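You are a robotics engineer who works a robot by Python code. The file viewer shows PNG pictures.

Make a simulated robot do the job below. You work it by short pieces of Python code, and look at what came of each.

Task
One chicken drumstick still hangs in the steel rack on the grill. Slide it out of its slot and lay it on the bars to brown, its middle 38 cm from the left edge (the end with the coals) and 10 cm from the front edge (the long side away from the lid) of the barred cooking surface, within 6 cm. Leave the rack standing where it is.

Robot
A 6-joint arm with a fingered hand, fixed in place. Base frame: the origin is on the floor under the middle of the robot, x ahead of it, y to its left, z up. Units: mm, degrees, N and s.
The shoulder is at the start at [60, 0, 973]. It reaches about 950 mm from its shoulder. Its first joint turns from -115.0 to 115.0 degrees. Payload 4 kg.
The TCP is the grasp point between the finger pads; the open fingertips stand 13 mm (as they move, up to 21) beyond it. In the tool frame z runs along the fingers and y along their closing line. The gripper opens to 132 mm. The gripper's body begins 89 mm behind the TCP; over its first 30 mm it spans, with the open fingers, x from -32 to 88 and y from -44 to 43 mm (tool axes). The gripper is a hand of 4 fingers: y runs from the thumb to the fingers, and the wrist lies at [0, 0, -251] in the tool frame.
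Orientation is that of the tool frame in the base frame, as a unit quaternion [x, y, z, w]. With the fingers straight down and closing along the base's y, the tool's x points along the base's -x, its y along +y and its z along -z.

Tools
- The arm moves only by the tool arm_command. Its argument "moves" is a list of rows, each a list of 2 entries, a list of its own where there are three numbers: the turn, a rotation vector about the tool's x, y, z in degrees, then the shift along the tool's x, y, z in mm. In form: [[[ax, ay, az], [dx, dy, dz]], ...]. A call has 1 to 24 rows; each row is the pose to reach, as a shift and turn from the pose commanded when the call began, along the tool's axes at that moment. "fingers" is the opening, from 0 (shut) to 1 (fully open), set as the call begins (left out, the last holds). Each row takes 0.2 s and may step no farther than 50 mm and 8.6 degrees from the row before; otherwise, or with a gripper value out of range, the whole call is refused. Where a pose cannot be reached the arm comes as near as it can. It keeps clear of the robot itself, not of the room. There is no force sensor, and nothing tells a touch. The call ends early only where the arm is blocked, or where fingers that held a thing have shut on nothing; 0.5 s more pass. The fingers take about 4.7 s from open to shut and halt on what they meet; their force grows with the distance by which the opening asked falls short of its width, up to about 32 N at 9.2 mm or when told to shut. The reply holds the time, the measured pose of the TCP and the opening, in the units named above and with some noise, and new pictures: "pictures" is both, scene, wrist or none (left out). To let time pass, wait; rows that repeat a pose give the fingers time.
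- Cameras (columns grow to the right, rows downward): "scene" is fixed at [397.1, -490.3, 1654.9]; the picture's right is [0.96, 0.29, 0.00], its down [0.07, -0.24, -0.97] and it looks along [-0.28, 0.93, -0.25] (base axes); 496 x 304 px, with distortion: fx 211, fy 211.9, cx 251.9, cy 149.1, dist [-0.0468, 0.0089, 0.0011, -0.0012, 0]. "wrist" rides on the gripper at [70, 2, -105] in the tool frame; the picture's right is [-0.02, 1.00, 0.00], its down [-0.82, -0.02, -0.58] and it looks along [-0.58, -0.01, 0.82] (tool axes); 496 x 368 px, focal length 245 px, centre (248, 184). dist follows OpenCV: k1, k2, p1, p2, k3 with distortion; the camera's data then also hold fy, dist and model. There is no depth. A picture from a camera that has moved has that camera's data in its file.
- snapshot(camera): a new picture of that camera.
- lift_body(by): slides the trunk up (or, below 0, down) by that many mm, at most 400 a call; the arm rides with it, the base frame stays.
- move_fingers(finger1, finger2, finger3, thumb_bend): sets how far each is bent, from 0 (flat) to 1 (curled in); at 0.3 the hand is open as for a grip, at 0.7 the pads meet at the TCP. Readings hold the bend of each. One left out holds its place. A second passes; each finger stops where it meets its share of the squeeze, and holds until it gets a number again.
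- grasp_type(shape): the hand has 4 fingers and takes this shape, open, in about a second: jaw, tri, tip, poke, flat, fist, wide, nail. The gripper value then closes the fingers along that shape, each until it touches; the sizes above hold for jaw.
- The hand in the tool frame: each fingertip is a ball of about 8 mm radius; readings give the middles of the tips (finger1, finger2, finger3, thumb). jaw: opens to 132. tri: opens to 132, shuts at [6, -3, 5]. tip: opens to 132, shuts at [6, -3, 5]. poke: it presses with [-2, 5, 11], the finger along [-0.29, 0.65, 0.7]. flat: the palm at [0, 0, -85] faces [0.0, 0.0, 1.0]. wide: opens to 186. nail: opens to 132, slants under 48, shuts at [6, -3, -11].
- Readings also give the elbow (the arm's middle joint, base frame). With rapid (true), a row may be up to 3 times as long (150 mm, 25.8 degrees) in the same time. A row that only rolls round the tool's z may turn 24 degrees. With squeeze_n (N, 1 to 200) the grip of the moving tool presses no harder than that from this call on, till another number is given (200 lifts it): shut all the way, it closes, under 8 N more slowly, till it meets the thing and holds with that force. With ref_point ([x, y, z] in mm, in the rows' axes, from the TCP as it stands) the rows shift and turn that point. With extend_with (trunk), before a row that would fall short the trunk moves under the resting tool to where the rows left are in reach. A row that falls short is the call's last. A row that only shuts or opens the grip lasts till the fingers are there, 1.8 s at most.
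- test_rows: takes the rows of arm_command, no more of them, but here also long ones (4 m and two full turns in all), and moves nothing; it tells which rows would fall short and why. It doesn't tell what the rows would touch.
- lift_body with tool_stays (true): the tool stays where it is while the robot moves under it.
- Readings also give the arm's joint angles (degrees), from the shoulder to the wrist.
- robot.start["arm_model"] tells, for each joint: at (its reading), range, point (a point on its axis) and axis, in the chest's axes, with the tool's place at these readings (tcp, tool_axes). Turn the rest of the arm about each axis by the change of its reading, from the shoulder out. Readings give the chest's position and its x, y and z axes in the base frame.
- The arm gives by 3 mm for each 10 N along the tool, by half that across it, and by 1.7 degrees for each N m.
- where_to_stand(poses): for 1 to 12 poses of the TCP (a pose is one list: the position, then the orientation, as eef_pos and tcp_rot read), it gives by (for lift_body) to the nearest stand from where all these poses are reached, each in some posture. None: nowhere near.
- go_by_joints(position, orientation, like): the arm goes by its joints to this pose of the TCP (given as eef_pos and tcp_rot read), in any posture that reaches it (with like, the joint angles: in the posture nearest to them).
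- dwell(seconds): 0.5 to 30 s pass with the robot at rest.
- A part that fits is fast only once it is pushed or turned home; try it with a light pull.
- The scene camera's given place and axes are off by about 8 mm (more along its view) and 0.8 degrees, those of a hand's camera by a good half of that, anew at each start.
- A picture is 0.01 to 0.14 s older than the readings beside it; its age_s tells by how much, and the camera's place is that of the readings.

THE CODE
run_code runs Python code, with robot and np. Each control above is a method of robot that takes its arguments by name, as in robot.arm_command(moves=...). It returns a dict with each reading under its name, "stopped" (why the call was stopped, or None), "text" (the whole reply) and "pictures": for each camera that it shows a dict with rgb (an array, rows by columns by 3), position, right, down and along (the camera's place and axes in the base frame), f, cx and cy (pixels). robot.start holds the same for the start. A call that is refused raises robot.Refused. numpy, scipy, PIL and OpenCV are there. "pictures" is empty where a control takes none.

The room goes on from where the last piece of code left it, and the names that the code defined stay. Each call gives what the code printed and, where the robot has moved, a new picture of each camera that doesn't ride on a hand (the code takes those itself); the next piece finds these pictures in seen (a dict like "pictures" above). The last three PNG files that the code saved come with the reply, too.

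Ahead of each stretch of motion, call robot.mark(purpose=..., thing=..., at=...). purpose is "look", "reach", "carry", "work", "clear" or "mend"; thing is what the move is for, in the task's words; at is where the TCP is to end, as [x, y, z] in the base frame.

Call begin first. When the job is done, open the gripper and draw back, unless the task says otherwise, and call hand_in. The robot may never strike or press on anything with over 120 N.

Request:
begin()

```text
The code runs in /workdir/runs/start0.
clock: 0.0
eef_pos: [330.7, 352.7, 1217.4]
tcp_rot: [0.0, 1.0, 0.0, 0.0]
opening: 132.0
shape: jaw
bend: [0.3, 0.3, 0.3, 0.3]
fingertips: [[17.4, 74.2, 4.8], [-18.7, 74.4, 4.2], [-18.3, -73.7, 5.3], [18.0, -73.6, 5.4]]
joint angles: [-52.6, 22.2, 0.0, 45.2, 0.0, 112.6, -37.4]
elbow: [170.4, 146.1, 1319.1]
trunk travel left (down, up): [-680.0, 310.0]
chest position: [0.6, 0.9, 972.3]
chest axes: [[1.0, 0.0004, 0.0], [-0.0004, 1.0, 0.0], [0.0, 0.0, 1.0]]
at 0 s; pictures: scene
```

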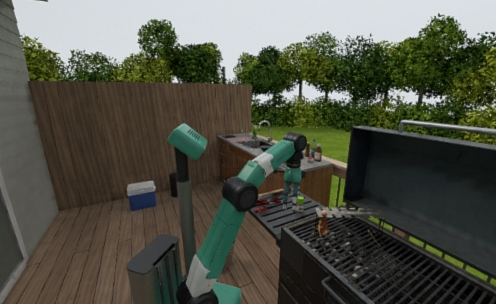

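```python
from PIL import Image
import cv2, json
print({k:v for k,v in robot.start.items() if k not in('pictures',)})
s=robot.snapshot(camera='scene'); w=robot.snapshot(camera='wrist')
S=s['pictures']['scene']; W=w['pictures']['wrist']
print({k:v for k,v in S.items() if k!='rgb'}); print({k:v for k,v in W.items() if k!='rgb'})
def save(p,name,box=None,k=3):
    im=Image.fromarray(np.array(p['rgb']).astype(np.uint8))
    if box: im=im.crop(box)
    im=im.resize((im.width*k,im.height*k),Image.LANCZOS); im.save(name)
save(S,'s.png',None,3); save(S,'s2.png',(250,110,496,304),5); save(W,'w.png',None,3)
```

```text
{'stopped': None, 'text': 'clock: 0.0\neef_pos: [330.7, 352.7, 1217.4]\ntcp_rot: [0.0, 1.0, 0.0, 0.0]\nopening: 132.0\nshape: jaw\nbend: [0.3, 0.3, 0.3, 0.3]\nfingertips: [[17.4, 74.2, 4.8], [-18.7, 74.4, 4.2], [-18.3, -73.7, 5.3], [18.0, -73.6, 5.4]]\njoint angles: [-52.6, 22.2, 0.0, 45.2, 0.0, 112.6, -37.4]\nelbow: [170.4, 146.1, 1319.1]\ntrunk travel left (down, up): [-680.0, 310.0]\nchest position: [0.6, 0.9, 972.3]\nchest axes: [[1.0, 0.0004, 0.0], [-0.0004, 1.0, 0.0], [0.0, 0.0, 1.0]]', 'clock': 0.0, 'eef_pos': [330.7, 352.7, 1217.4], 'tcp_rot': [0.0, 1.0, 0.0, 0.0], 'opening': 132.0, 'shape': 'jaw', 'bend': [0.3, 0.3, 0.3, 0.3], 'fingertips': [[17.4, 74.2, 4.8], [-18.7, 74.4, 4.2], [-18.3, -73.7, 5.3], [18.0, -73.6, 5.4]], 'joint angles': [-52.6, 22.2, 0.0, 45.2, 0.0, 112.6, -37.4], 'elbow': [170.4, 146.1, 1319.1], 'trunk travel left (down, up)': [-680.0, 310.0], 'chest position': [0.6, 0.9, 972.3], 'chest axes': [[1.0, 0.0004, 0.0], [-0.0004, 1.0, 0.0], [0.0, 0.0, 1.0]], 'arm_model': {'at': [-52.59, 22.19, 0.0, 45.18, 0.0, 112.63, -37.43], 'range': [[-112.0, 112.0], [-18.0, 155.0], [0.0, 0.0], [2.0, 147.0], [-164.0, 164.0], [-115.0, 115.0], [-172.0, 172.0]],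 'point': [[60.0, 0.0, -100.0], [60.0, 0.0, 0.0], [86.8, 35.1, 108.3], [170.4, 144.3, 346.9], [215.6, 203.4, 418.3], [330.0, 353.0, 496.8], [330.0, 353.0, 426.8]], 'axis': [[0.0, 0.0, -1.0], [-0.7943, 0.6076, 0.0], [0.0, 0.0, 0.0], [-0.7943, 0.6076, 0.0], [0.5608, 0.7331, 0.3848], [-0.7943, 0.6076, 0.0], [0.0001, 0.0, -1.0]], 'slides': [False, False, False, False, False, False, False], 'tcp': [330.0, 353.0, 245.4], 'tool_axes': [[-1.0, -0.0003, -0.0001], [-0.0003, 1.0, 0.0], [0.0001, 0.0, -1.0]]}}
{'position': array([ 397.1, -490.3, 1654.9]), 'right': array([0.9584, 0.2853, 0.    ]), 'down': array([ 0.0711, -0.2389, -0.9684]), 'along': array([-0.2763,  0.9282, -0.2493]), 'f': 211.0, 'cx': 251.9, 'cy': 149.1, 'fy': 211.9, 'dist': array([-0.0468,  0.0089,  0.0011, -0.0012,  0.    ]), 'model': 'radial', 'age_s': 0.092}
{'position': array([ 259. ,  356.9, 1321.9]), 'right': array([ 2.440e-02,  9.997e-01, -7.000e-04]), 'down': array([ 0.8165, -0.0196,  0.5769]), 'along': array([ 0.5767, -0.0146, -0.8168]), 'f': 245.0, 'cx': 248.0, 'cy': 184.0, 'age_s': 0.033}
at 0 s; pictures: s.png, s2.png, w.png
```

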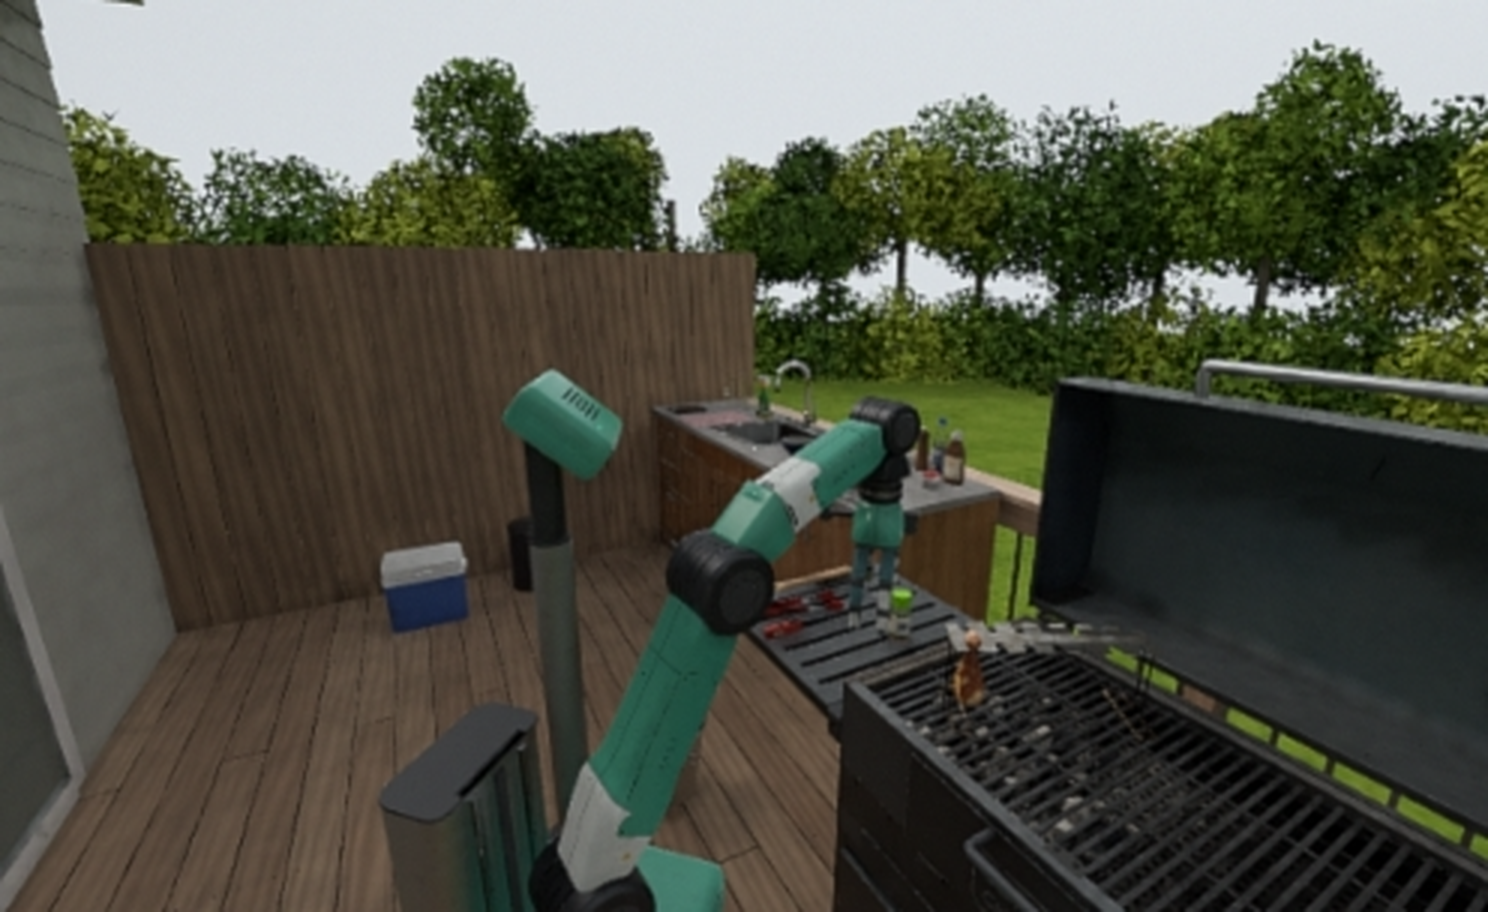

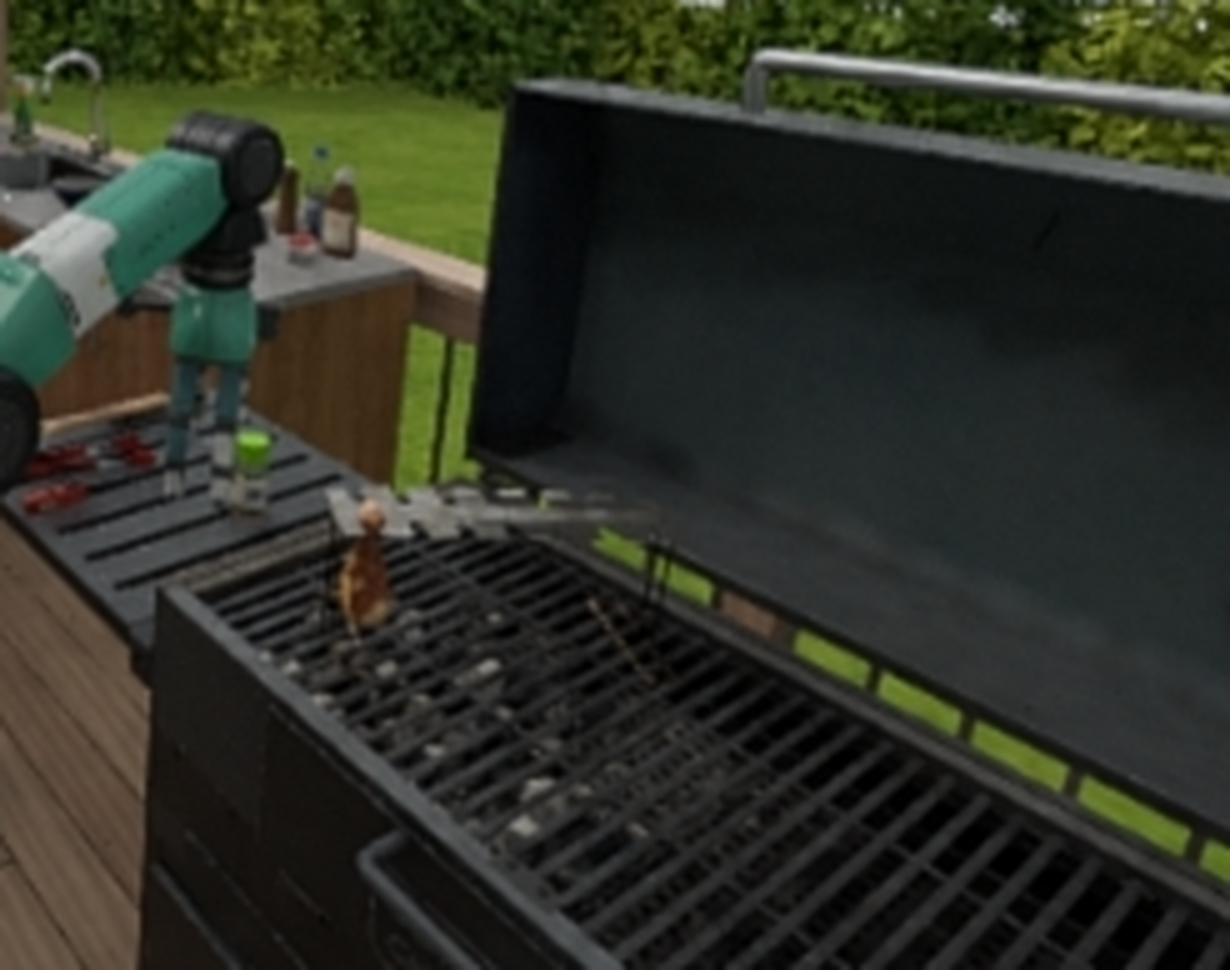

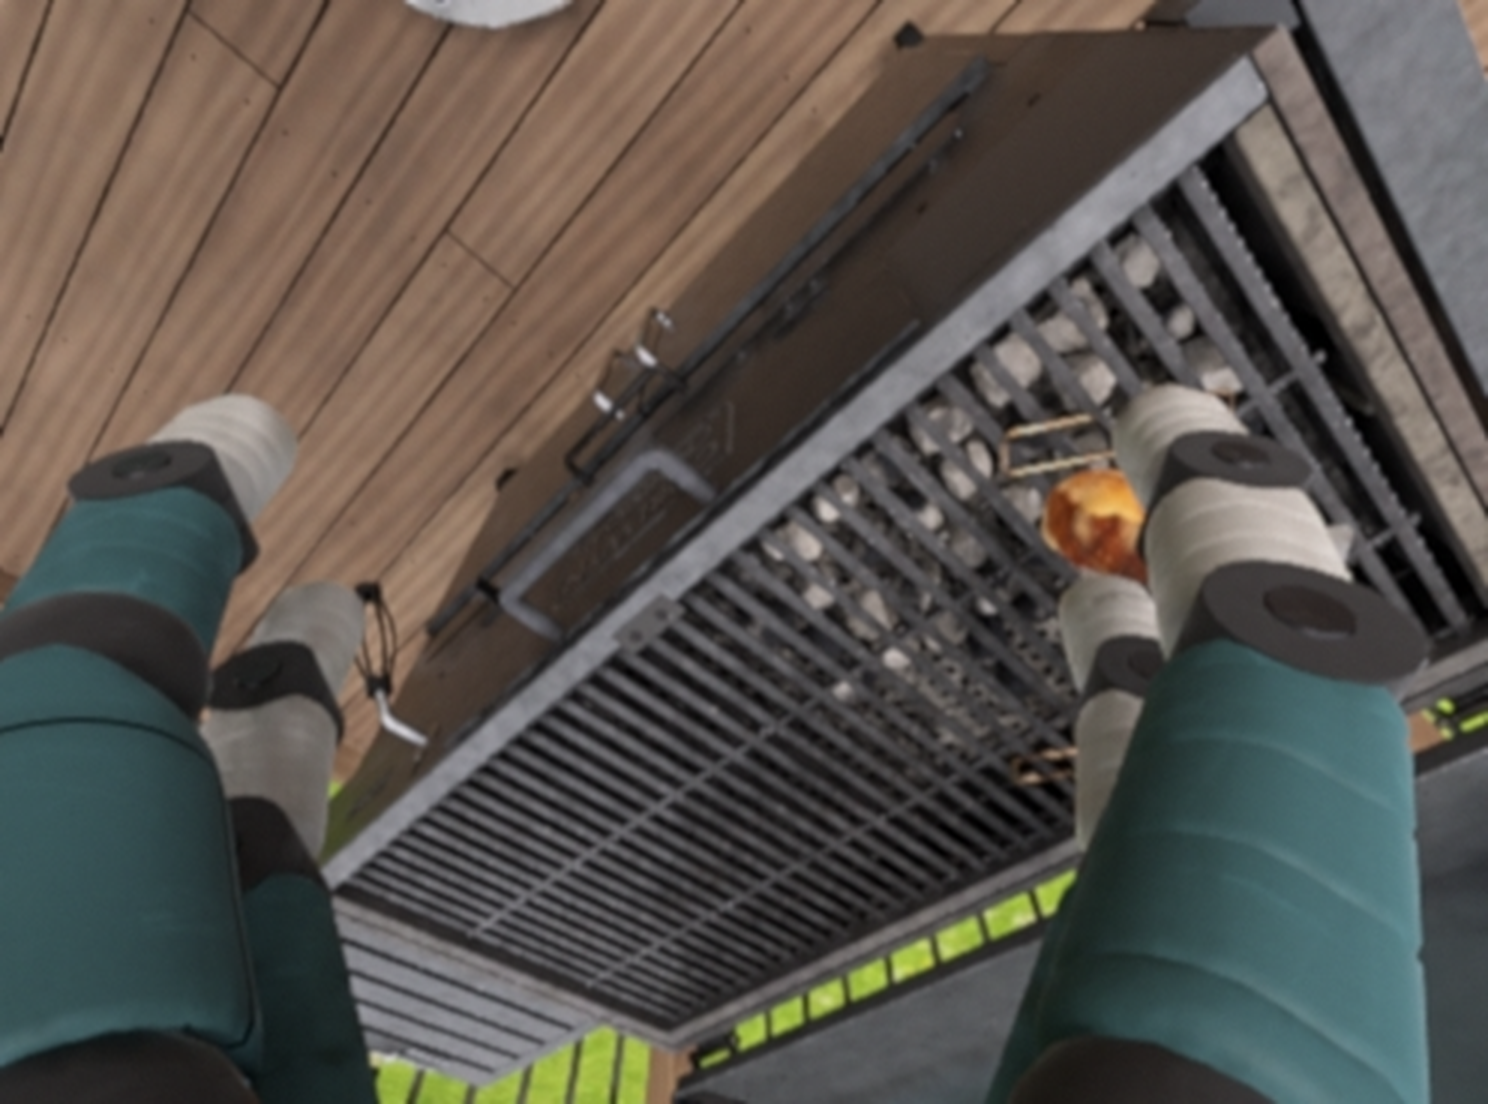

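```python
def avg(cam,n=8):
    ps=[robot.snapshot(camera=cam)['pictures'][cam] for _ in range(n)]
    p=dict(ps[0]); p['rgb']=np.mean([np.array(q['rgb']).astype(float) for q in ps],0)
    for k in('position','right','down','along'): p[k]=np.mean([q[k] for q in ps],0)
    return p
S0=avg('scene',12); W0=avg('wrist',8)
from PIL import ImageDraw
def view(p,name,box=None,k=3,gamma=1.0,step=10,pts=None,lines=None):
    a=(255*(np.clip(np.array(p['rgb']).astype(float),0,255)/255)**gamma).astype(np.uint8)
    im=Image.fromarray(a)
    if box is None: box=(0,0,im.width,im.height)
    im=im.crop(box); im=im.resize((im.width*k,im.height*k),Image.BICUBIC)
    d=ImageDraw.Draw(im)
    T=lambda u,v:((u-box[0]+.5)*k,(v-box[1]+.5)*k)
    for u in range((box[0]//step+1)*step,box[2],step):
        x=T(u,0)[0]; d.line([(x,0),(x,8)],fill='yellow'); d.text((x-8,10),str(u),fill='yellow')
    for v in range((box[1]//step+1)*step,box[3],step):
        y=T(0,v)[1]; d.line([(0,y),(8,y)],fill='yellow'); d.text((10,y-5),str(v),fill='yellow')
    if pts is not None:
        for q in pts:
            x,y=T(*q); d.ellipse([x-3,y-3,x+3,y+3],outline='cyan')
    if lines is not None:
        for l in lines:
            d.line([T(*q) for q in l],fill='cyan')
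    im.save(name)
def ray(p,u,v):
    if 'dist' in p:
        K=np.array([[p['f'],0,p['cx']],[0,p['fy'],p['cy']],[0,0,1]])
        x,y=cv2.undistortPoints(np.array([[[u,v]]],float),K,np.array(p['dist'])).ravel()
    else: x,y=(u-p['cx'])/p['f'],(v-p['cy'])/p['f']
    d=x*p['right']+y*p['down']+p['along']; return np.array(p['position']),d/np.linalg.norm(d)
def proj(p,X):
    X=np.atleast_2d(X)-p['position']; c=np.stack([X@p['right'],X@p['down'],X@p['along']],1)
    if 'dist' in p:
        K=np.array([[p['f'],0,p['cx']],[0,p['fy'],p['cy']],[0,0,1]])
        return cv2.projectPoints(c,np.zeros(3),np.zeros(3),K,np.array(p['dist']))[0].reshape(-1,2)
    return c[:,:2]/c[:,2:]*p['f']+[p['cx'],p['cy']]
def tri(*obs):
    A=np.zeros((3,3));b=np.zeros(3);rs=[ray(*o) for o in obs]
    for o,d in rs:
        M=np.eye(3)-np.outer(d,d);A+=M;b+=M@o
    X=np.linalg.solve(A,b); return X.round(1),[round(float(np.linalg.norm(np.cross(X-o,d))),1) for o,d in rs]
def onz(p,u,v,z):
    o,d=ray(p,u,v); return (o+d*(z-o[2])/d[2]).round(1)
view(S0,'s.png',(275,190,400,270),11,0.7)
view(W0,'w.png',(300,0,496,200),6,0.8)
view(W0,'w2.png',(90,180,400,368),5,0.8)
print(robot.snapshot(camera='scene')['text'])
```

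```text
taken
at 0 s; pictures: s.png, w.png, w2.png
```

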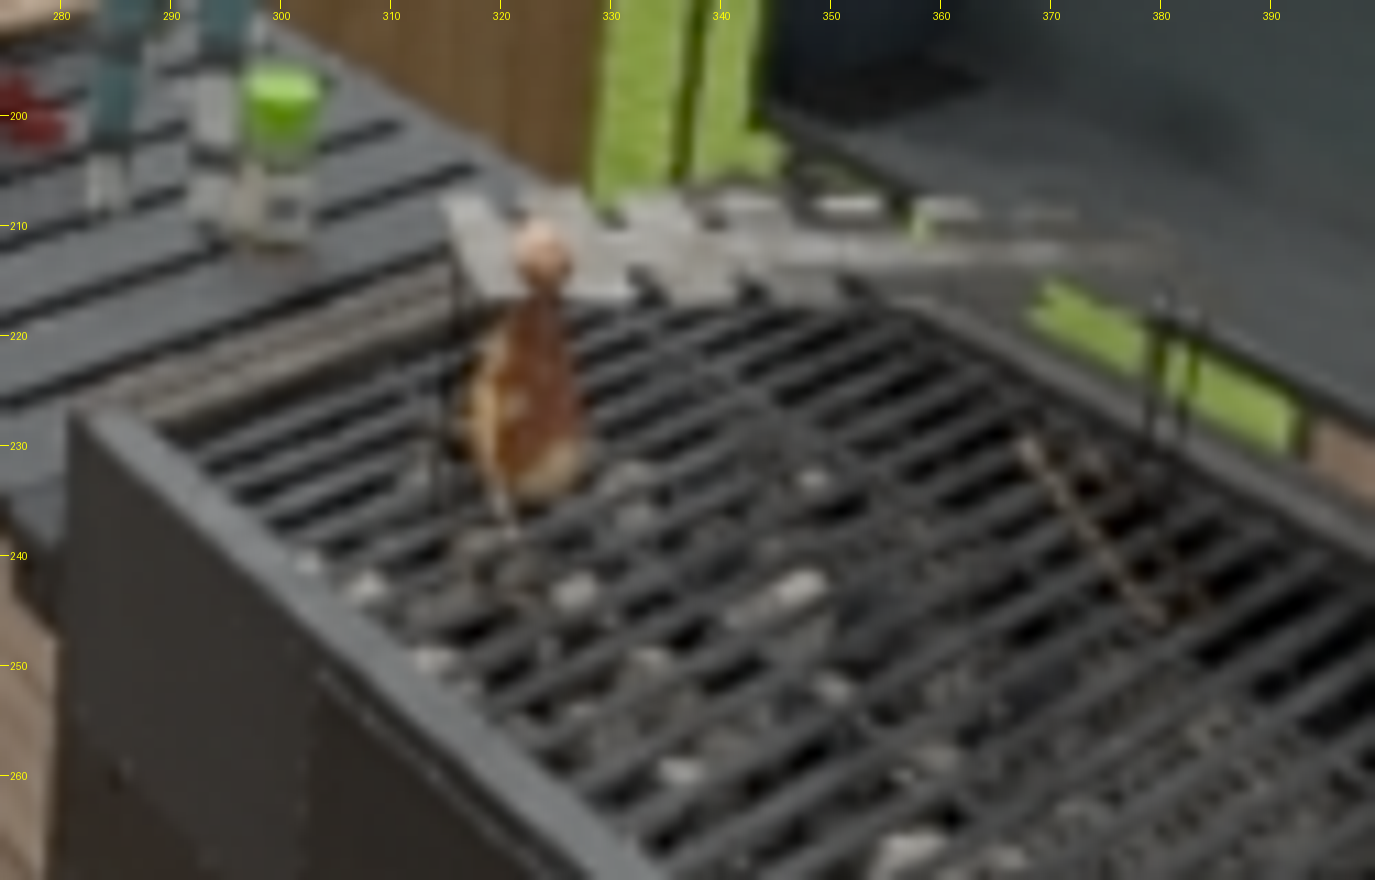

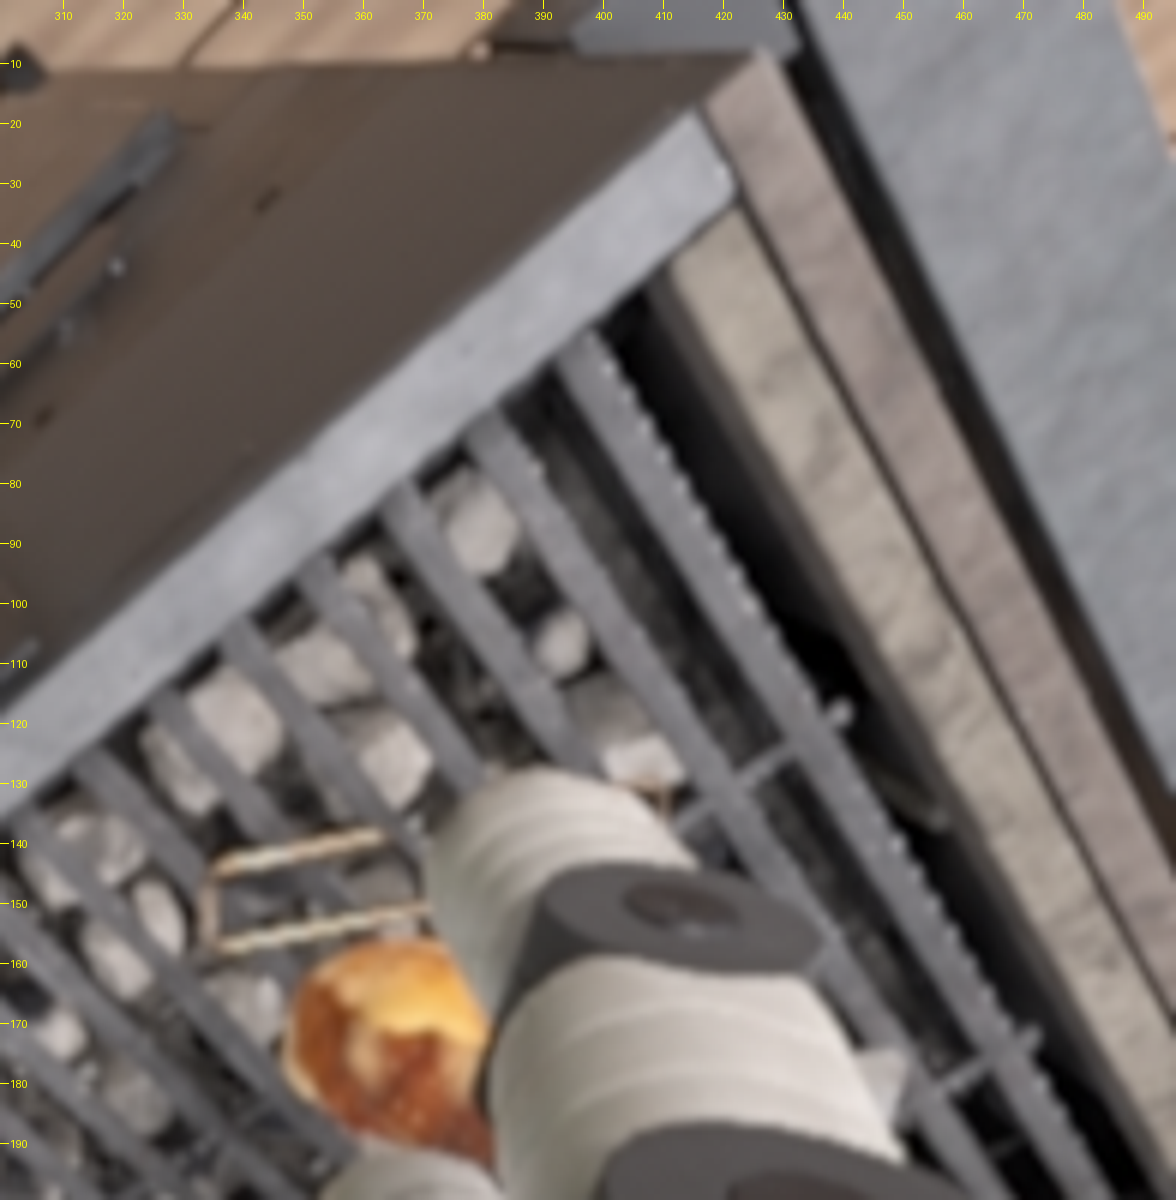

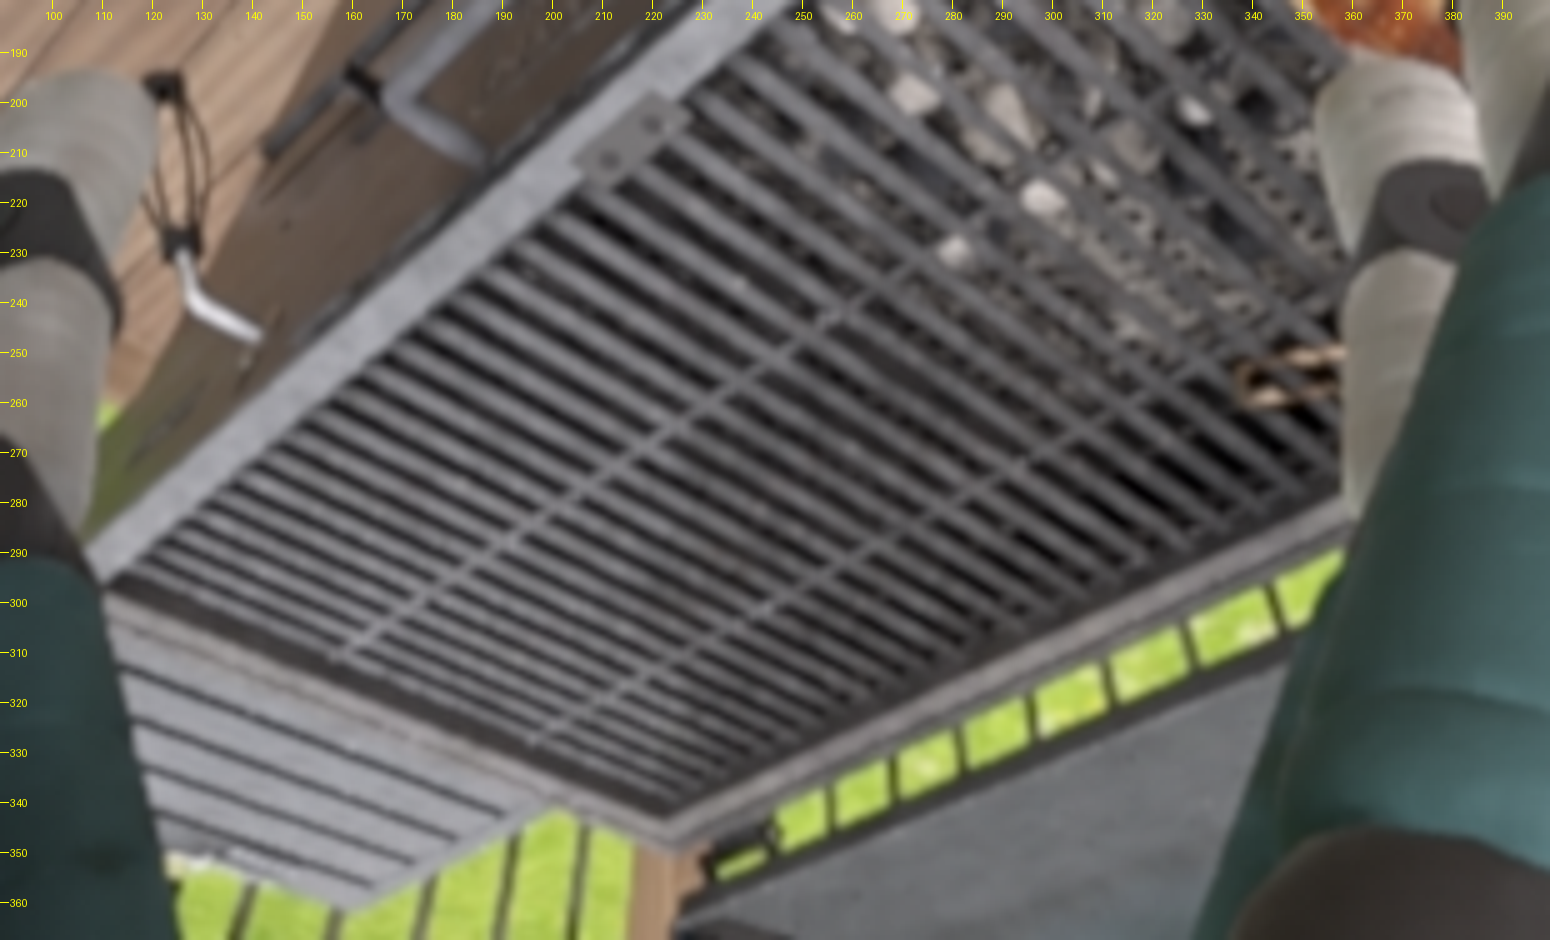

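```python
print('corner',tri((S0,281,226.5),(W0,426.5,7.5)))
print('meat',tri((S0,322.5,228.5),(W0,365,174)))
print('foot far',tri((S0,380,246),(W0,337,254)))
print('foot near',tri((S0,322.5,243),(W0,334,157)))
print('tcp',proj(S0,[[330.7,352.7,1217.4]]), proj(S0,[[330.7+a,352.7+b,1212.4] for a in(-18,18) for b in(-74,74)]))
print(proj(W0,[[330.7+a,352.7+b,1212.4] for a in(-18,18) for b in(-74,74)]))
view(S0,'s.png',(270,200,496,304),7,0.6)
view(S0,'s2.png',(270,150,330,220),14,0.8)
view(W0,'w.png',(130,100,330,260),7,0.7)
```

```text
corner (array([256.6, 601.3, 905.6]), [4.6, 4.6])
meat (array([483.1, 544.8, 975.9]), [4.0, 4.0])
foot far (array([777.8, 573.6, 905.4]), [2.8, 2.8])
foot near (array([488.1, 513.9, 908.9]), [3.0, 3.0])
tcp [[292.71502447 199.57099545]] [[286.20006227 208.56088607]
 [290.46791937 192.73985124]
 [295.21314951 209.85697668]
 [298.2593296  193.70523598]]
[[ 93.22058886 148.13836154]
 [394.04044156 141.53654913]
 [117.31294182 203.97412504]
 [373.94228555 199.21113195]]
at 0 s; pictures: s.png, s2.png, w.png
```

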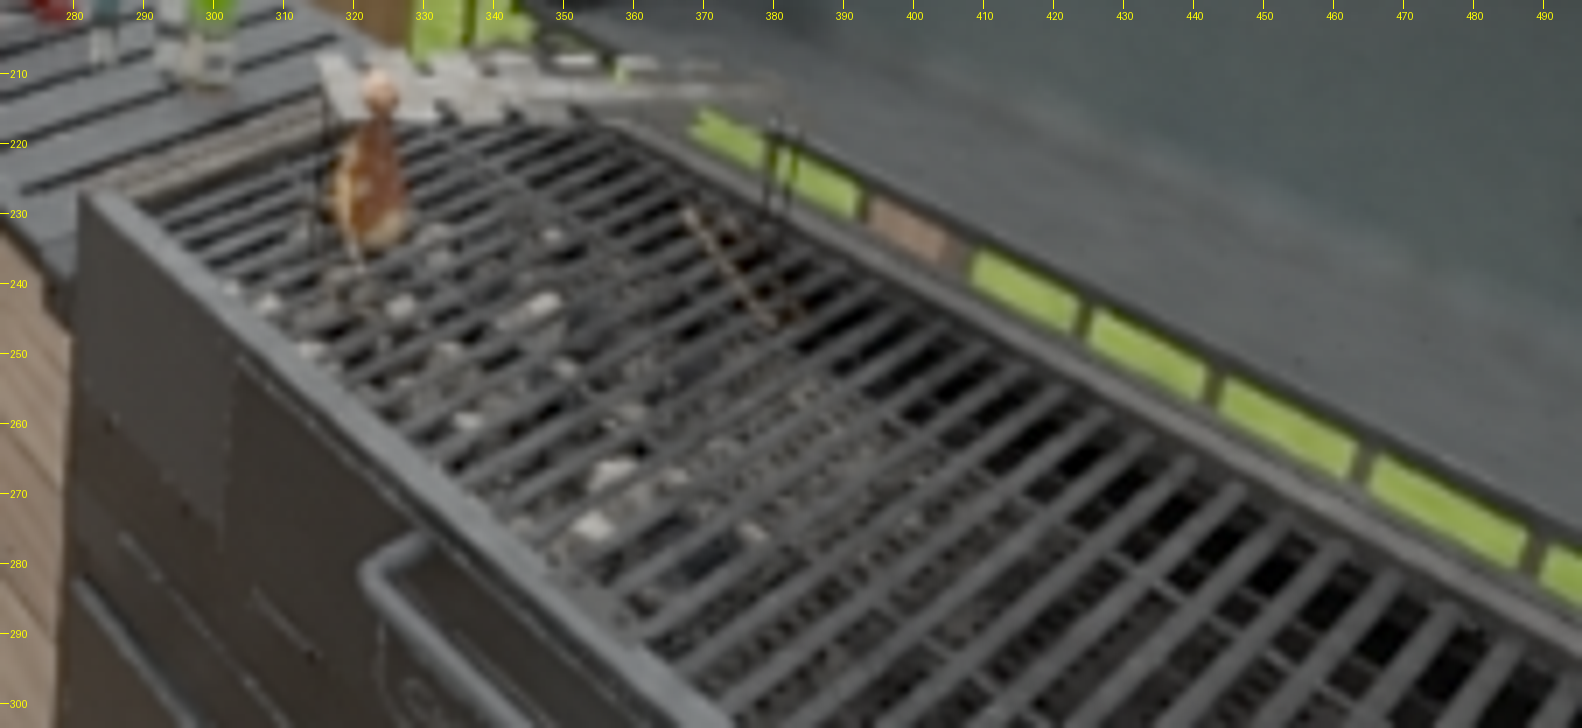

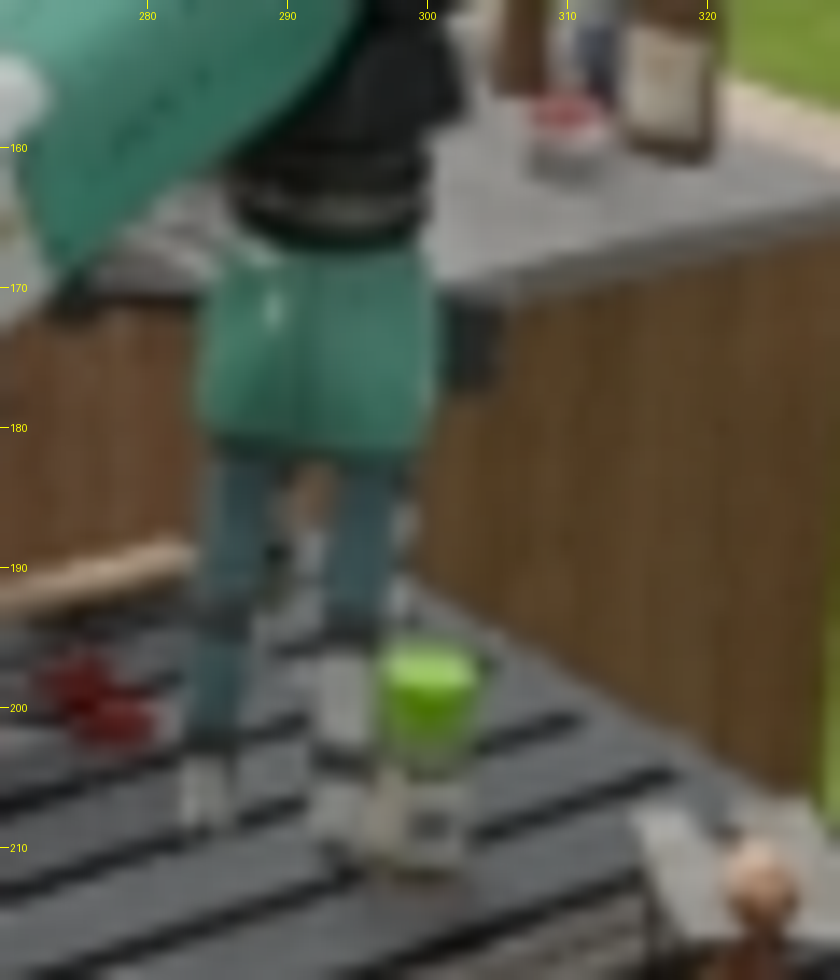

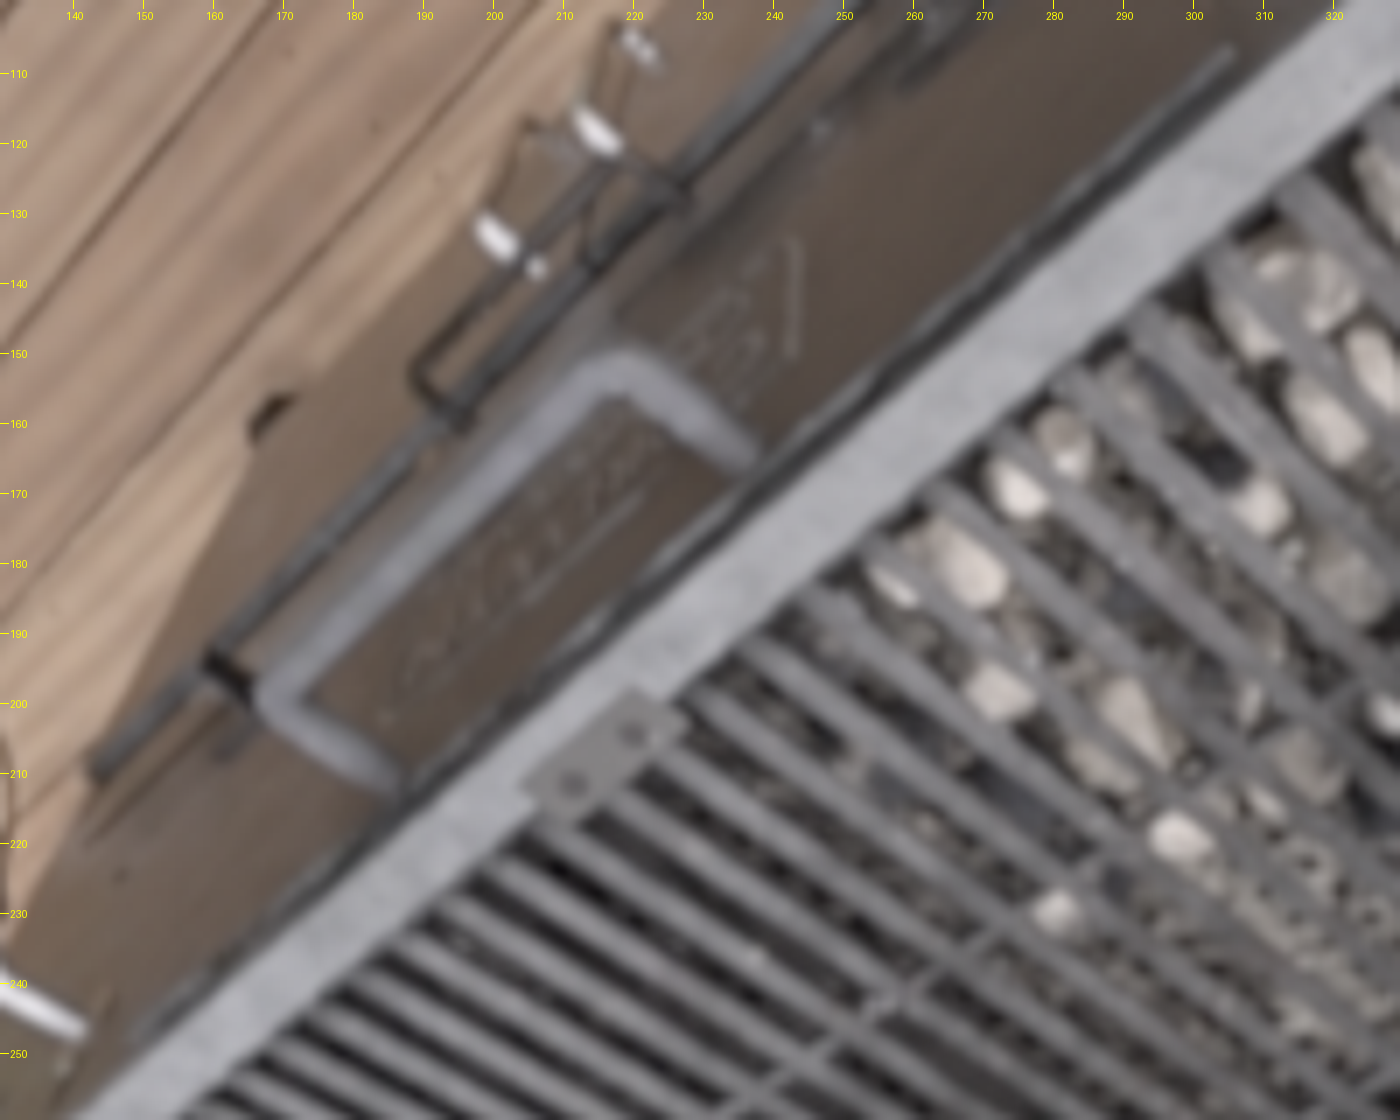

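```python
from scipy.spatial.transform import Rotation as R
def corr(p,seen,X):
    o,d=ray(p,*seen); t=np.array(X)-o; t/=np.linalg.norm(t)
    ax=np.cross(d,t); r=R.from_rotvec(ax); q=dict(p)
    for k in('right','down','along'): q[k]=r.apply(p[k])
    return q
S1=corr(S0,(284.4,207.3),[312.7,278.7,1212.4])
print('corner',tri((S1,281,226.5),(W0,426.5,7.5)))
print('meat',tri((S1,322.5,228.5),(W0,365,174)))
print('foot far',tri((S1,380,246),(W0,337,254)))
print('handle',tri((S1,322.5,281.5),(W0,217.5,152.5)))
def ortho(p,z,x0,x1,y0,y1,res=1.0):
    # rows: x decreasing downward ; cols: y decreasing to right
    xs=np.arange(x1,x0,-res); ys=np.arange(y1,y0,-res)
    Y,X=np.meshgrid(ys,xs); P=np.stack([X.ravel(),Y.ravel(),np.full(X.size,z)],1)
    uv=proj(p,P).astype(np.float32)
    a=cv2.remap(np.array(p['rgb']).astype(np.float32),uv[:,0].reshape(X.shape),uv[:,1].reshape(X.shape),cv2.INTER_CUBIC)
    im=Image.fromarray((255*(np.clip(a,0,255)/255)**.7).astype(np.uint8)); d=ImageDraw.Draw(im)
    st=100 if res>=.7 else 20
    for x in range(int(x0//st+1)*st,int(x1),st): d.text((2,(x1-x)/res-5),'- x%d'%x,fill='yellow')
    for y in range(int(y0//st+1)*st,int(y1),st): d.text(((y1-y)/res,2),'|y%d'%y,fill='yellow')
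    for x in range(int(x0//st+1)*st,int(x1),st):
        for y in range(int(y0//st+1)*st,int(y1),st):
            u,v=(y1-y)/res,(x1-x)/res; d.line([(u-3,v),(u+3,v)],fill='yellow'); d.line([(u,v-3),(u,v+3)],fill='yellow')
    return im
ortho(W0,900,200,1200,-350,950).save('a.png'); ortho(S1,900,200,1200,-350,950).save('b.png')
for z in (1030,1040,1050):
    print(z,[onz(S1,u,v,z) for u,v in[(314.5,207.5),(318.5,216.7),(324,213),(350,217)]])
```

```text
corner (array([261.5, 612.2, 889.6]), [0.3, 0.3])
meat (array([493.9, 553.5, 962.2]), [2.4, 2.4])
foot far (array([793.6, 580.3, 893.2]), [2.5, 2.5])
handle (array([493.8, 288.4, 875.1]), [0.2, 0.2])
1030 [array([ 444.3,  640.6, 1030. ]), array([ 465.3,  549.2, 1030. ]), array([ 494.9,  594.8, 1030. ]), array([ 627.6,  590.8, 1030. ])]
1040 [array([ 443.6,  622.5, 1040. ]), array([ 464.2,  532.6, 1040. ]), array([ 493.3,  577.4, 1040. ]), array([ 623.9,  573.5, 1040. ])]
1050 [array([ 442.8,  604.4, 1050. ]), array([ 463.1,  515.9, 1050. ]), array([ 491.8,  560.1, 1050. ]), array([ 620.2,  556.2, 1050. ])]
at 0 s; pictures: a.png, b.png
```

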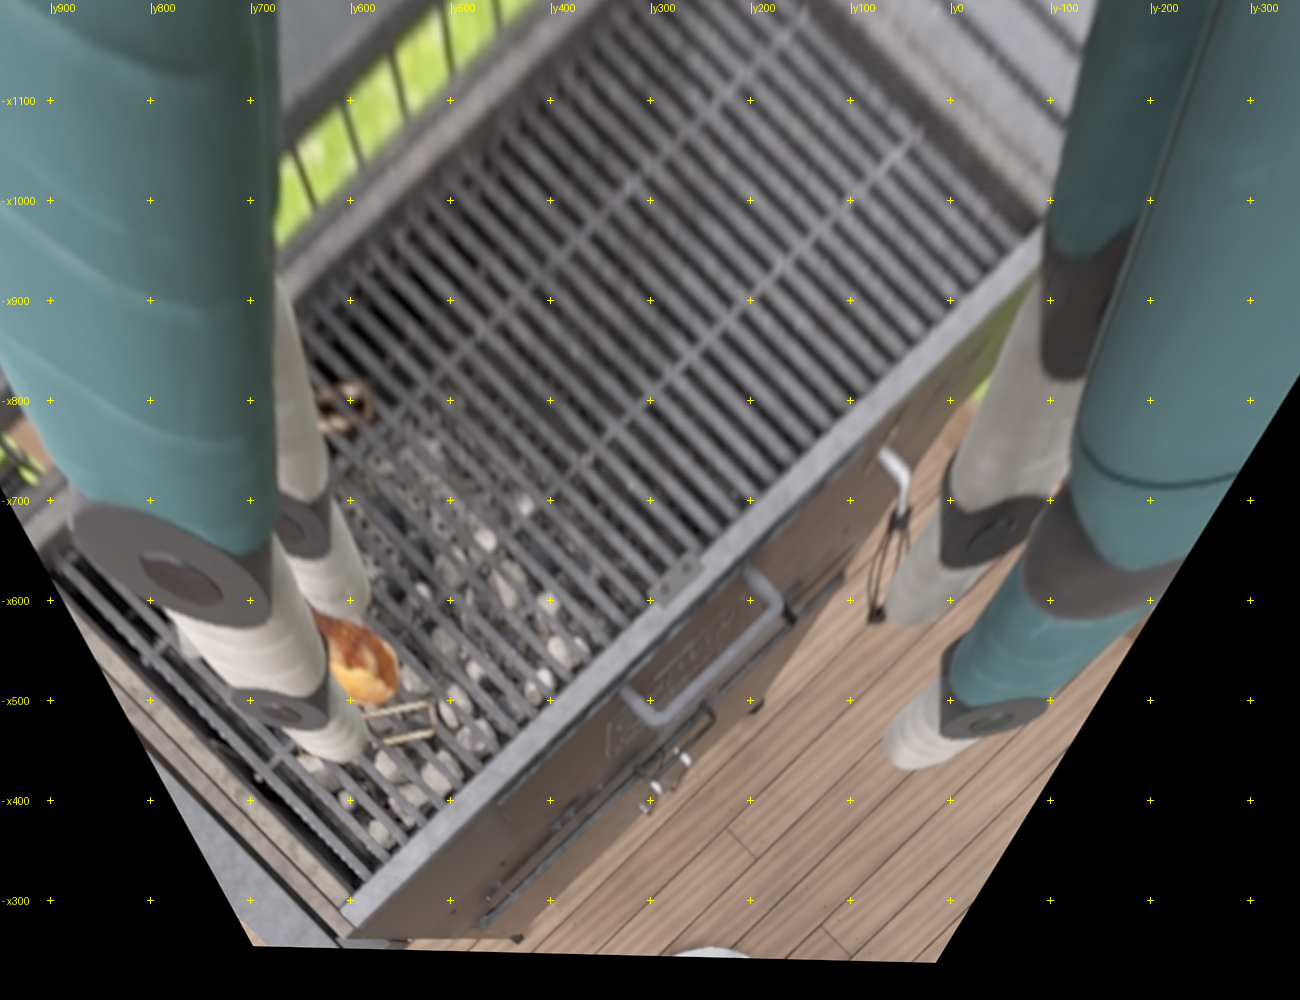

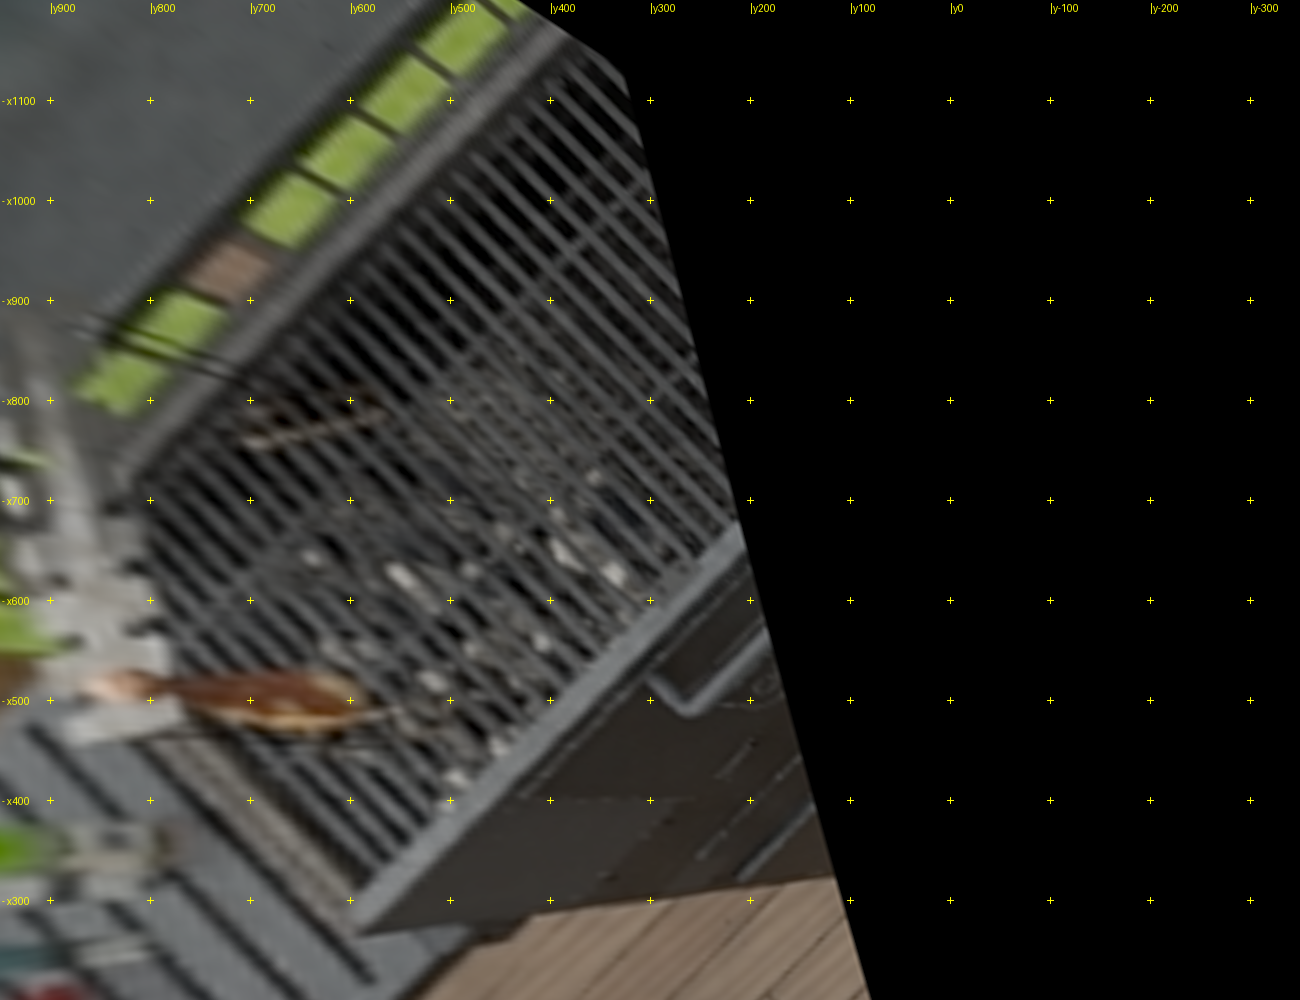

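```python
from scipy.spatial.transform import Slerp
from scipy.optimize import least_squares
AM=robot.start['arm_model']
def fk(q,chest=np.array([0,0,972.5])):
    Rm=R.identity(); t=np.zeros(3); pts=[]
    for i in range(7):
        p=np.array(AM['point'][i]); ax=np.array(AM['axis'][i])
        pts.append(Rm.apply(p)+t+chest)
        r=R.from_rotvec(ax*np.radians(q[i]-AM['at'][i]))
        t=Rm.apply(p-r.apply(p))+t; Rm=Rm*r
    return Rm.apply(AM['tcp'])+t+chest, Rm*R.from_matrix(np.array(AM['tool_axes']).T), np.array(pts)
def ik(p,r,q0,chest=np.array([0,0,972.5])):
    idx=[0,1,3,4,5,6]
    def f(x):
        q=np.zeros(7);q[idx]=x;P,Q,_=fk(q,chest); return np.r_[P-p,300*(Q*r.inv()).as_rotvec()]
    s=least_squares(f,np.array(q0)[idx]); q=np.zeros(7);q[idx]=s.x; return q,np.linalg.norm(s.fun)
def ori(az,pitch):
    a,b=np.radians([az,pitch]); h=np.array([np.cos(a),np.sin(a),0]); u=np.array([0,0,1.])
    z=h*np.cos(b)-u*np.sin(b); x=h*np.sin(b)+u*np.cos(b)
    return R.from_matrix(np.stack([x,np.cross(z,x),z],1))
cmd=[np.array([330.,353.,1217.8]),R.from_quat([0,1,0,0])]
def seg(p0,r0,p1,r1,n,ease=True):
    sl=Slerp([0,1],R.concatenate([r0,r1])); out=[]
    for i in range(1,n+1):
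        s=i/n
        if ease: s=.5*s+.5*(3*s*s-2*s**3)
        out.append((np.array(p0)*(1-s)+np.array(p1)*s,sl(min(s,1))))
    return out
def rows(path):
    p0,r0=cmd
    return [[np.degrees((r0.inv()*r).as_rotvec()).round(3).tolist(),r0.inv().apply(p-p0).round(2).tolist()] for p,r in path]
def go(path,**kw):
    res=robot.arm_command(moves=rows(path),**kw)
    cmd[0],cmd[1]=np.array(path[-1][0],float),path[-1][1]
    print(res['text']); print('stopped',res['stopped'],'cmd',cmd[0]); return res
def chk(path,q,chest=np.array([0,0,972.5])):
    for p,r in path:
        q,e=ik(p,r,q,chest); P=fk(q,chest)[2]
        print(p.round(),q.round(),round(e,1),'elb',P[3].round(),'wr',P[5].round())
    return q
A=(np.array([515,395,1090.]),ori(101,38)); B=(np.array([516,445,1000.]),ori(101,15)); G=(np.array([494,555,968.]),ori(101,15))
pa=seg(*cmd,*A,14)
q=chk(pa+seg(*A,*B,4)+seg(*B,*G,3),robot.start['joint angles'])
print(robot.test_rows(moves=rows(pa+seg(*A,*B,4)+seg(*B,*G,3)))['text'])
F=(np.array([675,380,920.]),ori(180,113))
q=chk(seg(*G,*B,2)+seg(*B,*F,12),q)
```

```text
[ 338.  355. 1212.] [-51.  23.   0.  45.   3. 112. -35.] 0.0 elb [ 178.  143. 1317.] wr [ 346.  348. 1463.]
[ 348.  357. 1205.] [-48.  24.   0.  46.   6. 110. -33.] 0.0 elb [ 187.  141. 1315.] wr [ 366.  341. 1455.]
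[ 361.  360. 1197.] [-45.  24.   0.  47.  10. 109. -30.] 0.0 elb [ 197.  138. 1312.] wr [ 389.  331. 1445.]
[ 375.  363. 1187.] [-42.  25.   0.  48.  14. 106. -26.] 0.0 elb [ 208.  134. 1309.] wr [ 414.  319. 1431.]
[ 390.  367. 1176.] [-39.  26.   0.  50.  19. 103. -23.] 0.0 elb [ 219.  128. 1307.] wr [ 439.  306. 1415.]
[ 406.  370. 1165.] [-36.  27.   0.  52.  23. 100. -19.] 0.0 elb [ 229.  122. 1304.] wr [ 462.  291. 1397.]
[ 422.  374. 1154.] [-33.  27.   0.  55.  28.  96. -16.] 0.0 elb [ 238.  116. 1301.] wr [ 484.  275. 1377.]
[ 439.  378. 1143.] [-30.  28.   0.  58.  32.  92. -14.] 0.0 elb [ 246.  109. 1299.] wr [ 503.  260. 1355.]
[ 455.  381. 1131.] [-28.  29.   0.  62.  37.  88. -11.] 0.0 elb [ 253.  103. 1297.] wr [ 518.  245. 1333.]
[ 470.  385. 1121.] [-26.  29.   0.  65.  41.  84.  -9.] 0.0 elb [ 260.   98. 1295.] wr [ 530.  232. 1311.]
[ 484.  388. 1111.] [-25.  30.   0.  68.  45.  80.  -8.] 0.0 elb [ 265.   94. 1293.] wr [ 540.  221. 1291.]
[ 497.  391. 1103.] [-24.  30.   0.  70.  49.  77.  -7.] 0.0 elb [ 269.   91. 1291.] wr [ 546.  212. 1272.]
[ 507.  393. 1095.] [-23.  31.   0.  73.  52.  74.  -6.] 0.0 elb [ 273.   89. 1289.] wr [ 550.  205. 1257.]
[ 515.  395. 1090.] [-22.  31.   0.  74.  54.  72.  -6.] 0.0 elb [ 275.   88. 1288.] wr [ 553.  201. 1245.]
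[ 515.  405. 1072.] [-22.  32.   0.  79.  61.  70. -12.] 0.0 elb [ 283.   89. 1282.] wr [ 555.  199. 1210.]
[ 516.  420. 1045.] [-22.  35.   0.  83.  71.  69. -23.] 0.0 elb [ 297.   95. 1269.] wr [ 558.  199. 1157.]
[ 516.  435. 1018.] [-22.  39.   0.  87.  80.  70. -33.] 0.0 elb [ 316.  103. 1250.] wr [ 561.  202. 1103.]
[ 516.  445. 1000.] [-22.  43.   0.  88.  86.  72. -39.] 0.0 elb [ 330.  111. 1234.] wr [ 562.  207. 1065.]
[509. 478. 991.] [-26.  44.   0.  87.  88.  69. -39.] 0.0 elb [ 330.  130. 1225.] wr [ 556.  239. 1056.]
[501. 522. 977.] [-30.  47.   0.  83.  91.  66. -38.] 0.0 elb [ 329.  157. 1210.] wr [ 547.  284. 1043.]
[494. 555. 968.] [-33.  50.   0.  80.  92.  63. -37.] 0.0 elb [ 328.  177. 1197.] wr [ 540.  317. 1033.]
every row is in reach
fingertips at the last pose, as now bent (base frame): [[565.0, 579.0, 985.0], [567.0, 569.0, 950.0], [421.0, 541.0, 950.0], [420.0, 550.0, 985.0]]
[505. 500. 984.] [-28.  46.   0.  85.  89.  67. -39.] 0.0 elb [ 330.  144. 1218.] wr [ 551.  262. 1049.]
[ 516.  445. 1000.] [-22.  43.   0.  88.  86.  72. -39.] 0.0 elb [ 330.  111. 1234.] wr [ 562.  207. 1065.]
[524. 442. 996.] [-22.  44.   0.  83.  80.  71. -37.] 0.0 elb [ 334.  111. 1229.] wr [ 577.  210. 1079.]
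[535. 437. 990.] [-22.  45.   0.  77.  71.  72. -35.] 0.0 elb [ 340.  114. 1222.] wr [ 595.  217. 1097.]
[548. 432. 984.] [-23.  47.   0.  68.  62.  73. -33.] 0.0 elb [ 346.  119. 1212.] wr [ 612.  229. 1117.]
[563. 426. 976.] [-23.  49.   0.  59.  52.  75. -32.] 0.0 elb [ 353.  127. 1199.] wr [ 625.  244. 1139.]
[579. 419. 968.] [-25.  52.   0.  50.  42.  77. -31.] 0.0 elb [ 359.  138. 1184.] wr [ 633.  264. 1159.]
[596. 412. 960.] [-27.  55.   0.  41.  32.  80. -33.] 0.0 elb [ 364.  152. 1167.] wr [ 635.  287. 1174.]
[612. 406. 952.] [-29.  57.   0.  34.  22.  82. -36.] 0.0 elb [ 366.  166. 1152.] wr [ 630.  310. 1183.]
[628. 399. 944.] [-31.  59.   0.  31.  13.  82. -40.] 0.0 elb [ 363.  179. 1144.] wr [ 621.  332. 1186.]
[643. 393. 936.] [-33.  58.   0.  32.   4.  78. -44.] 0.0 elb [ 356.  188. 1147.] wr [ 609.  350. 1182.]
[656. 388. 930.] [-34.  57.   0.  37.  -3.  72. -47.] 0.0 elb [ 347.  195. 1155.] wr [ 597.  364. 1173.]
[667. 383. 924.] [-35.  56.   0.  42. -10.  66. -48.] 0.0 elb [ 339.  199. 1163.] wr [ 585.  374. 1162.]
[675. 380. 920.] [-36.  55.   0.  46. -15.  62. -49.] 0.0 elb [ 333.  201. 1168.] wr [ 577.  380. 1151.]
at 0 s; pictures: scene
```

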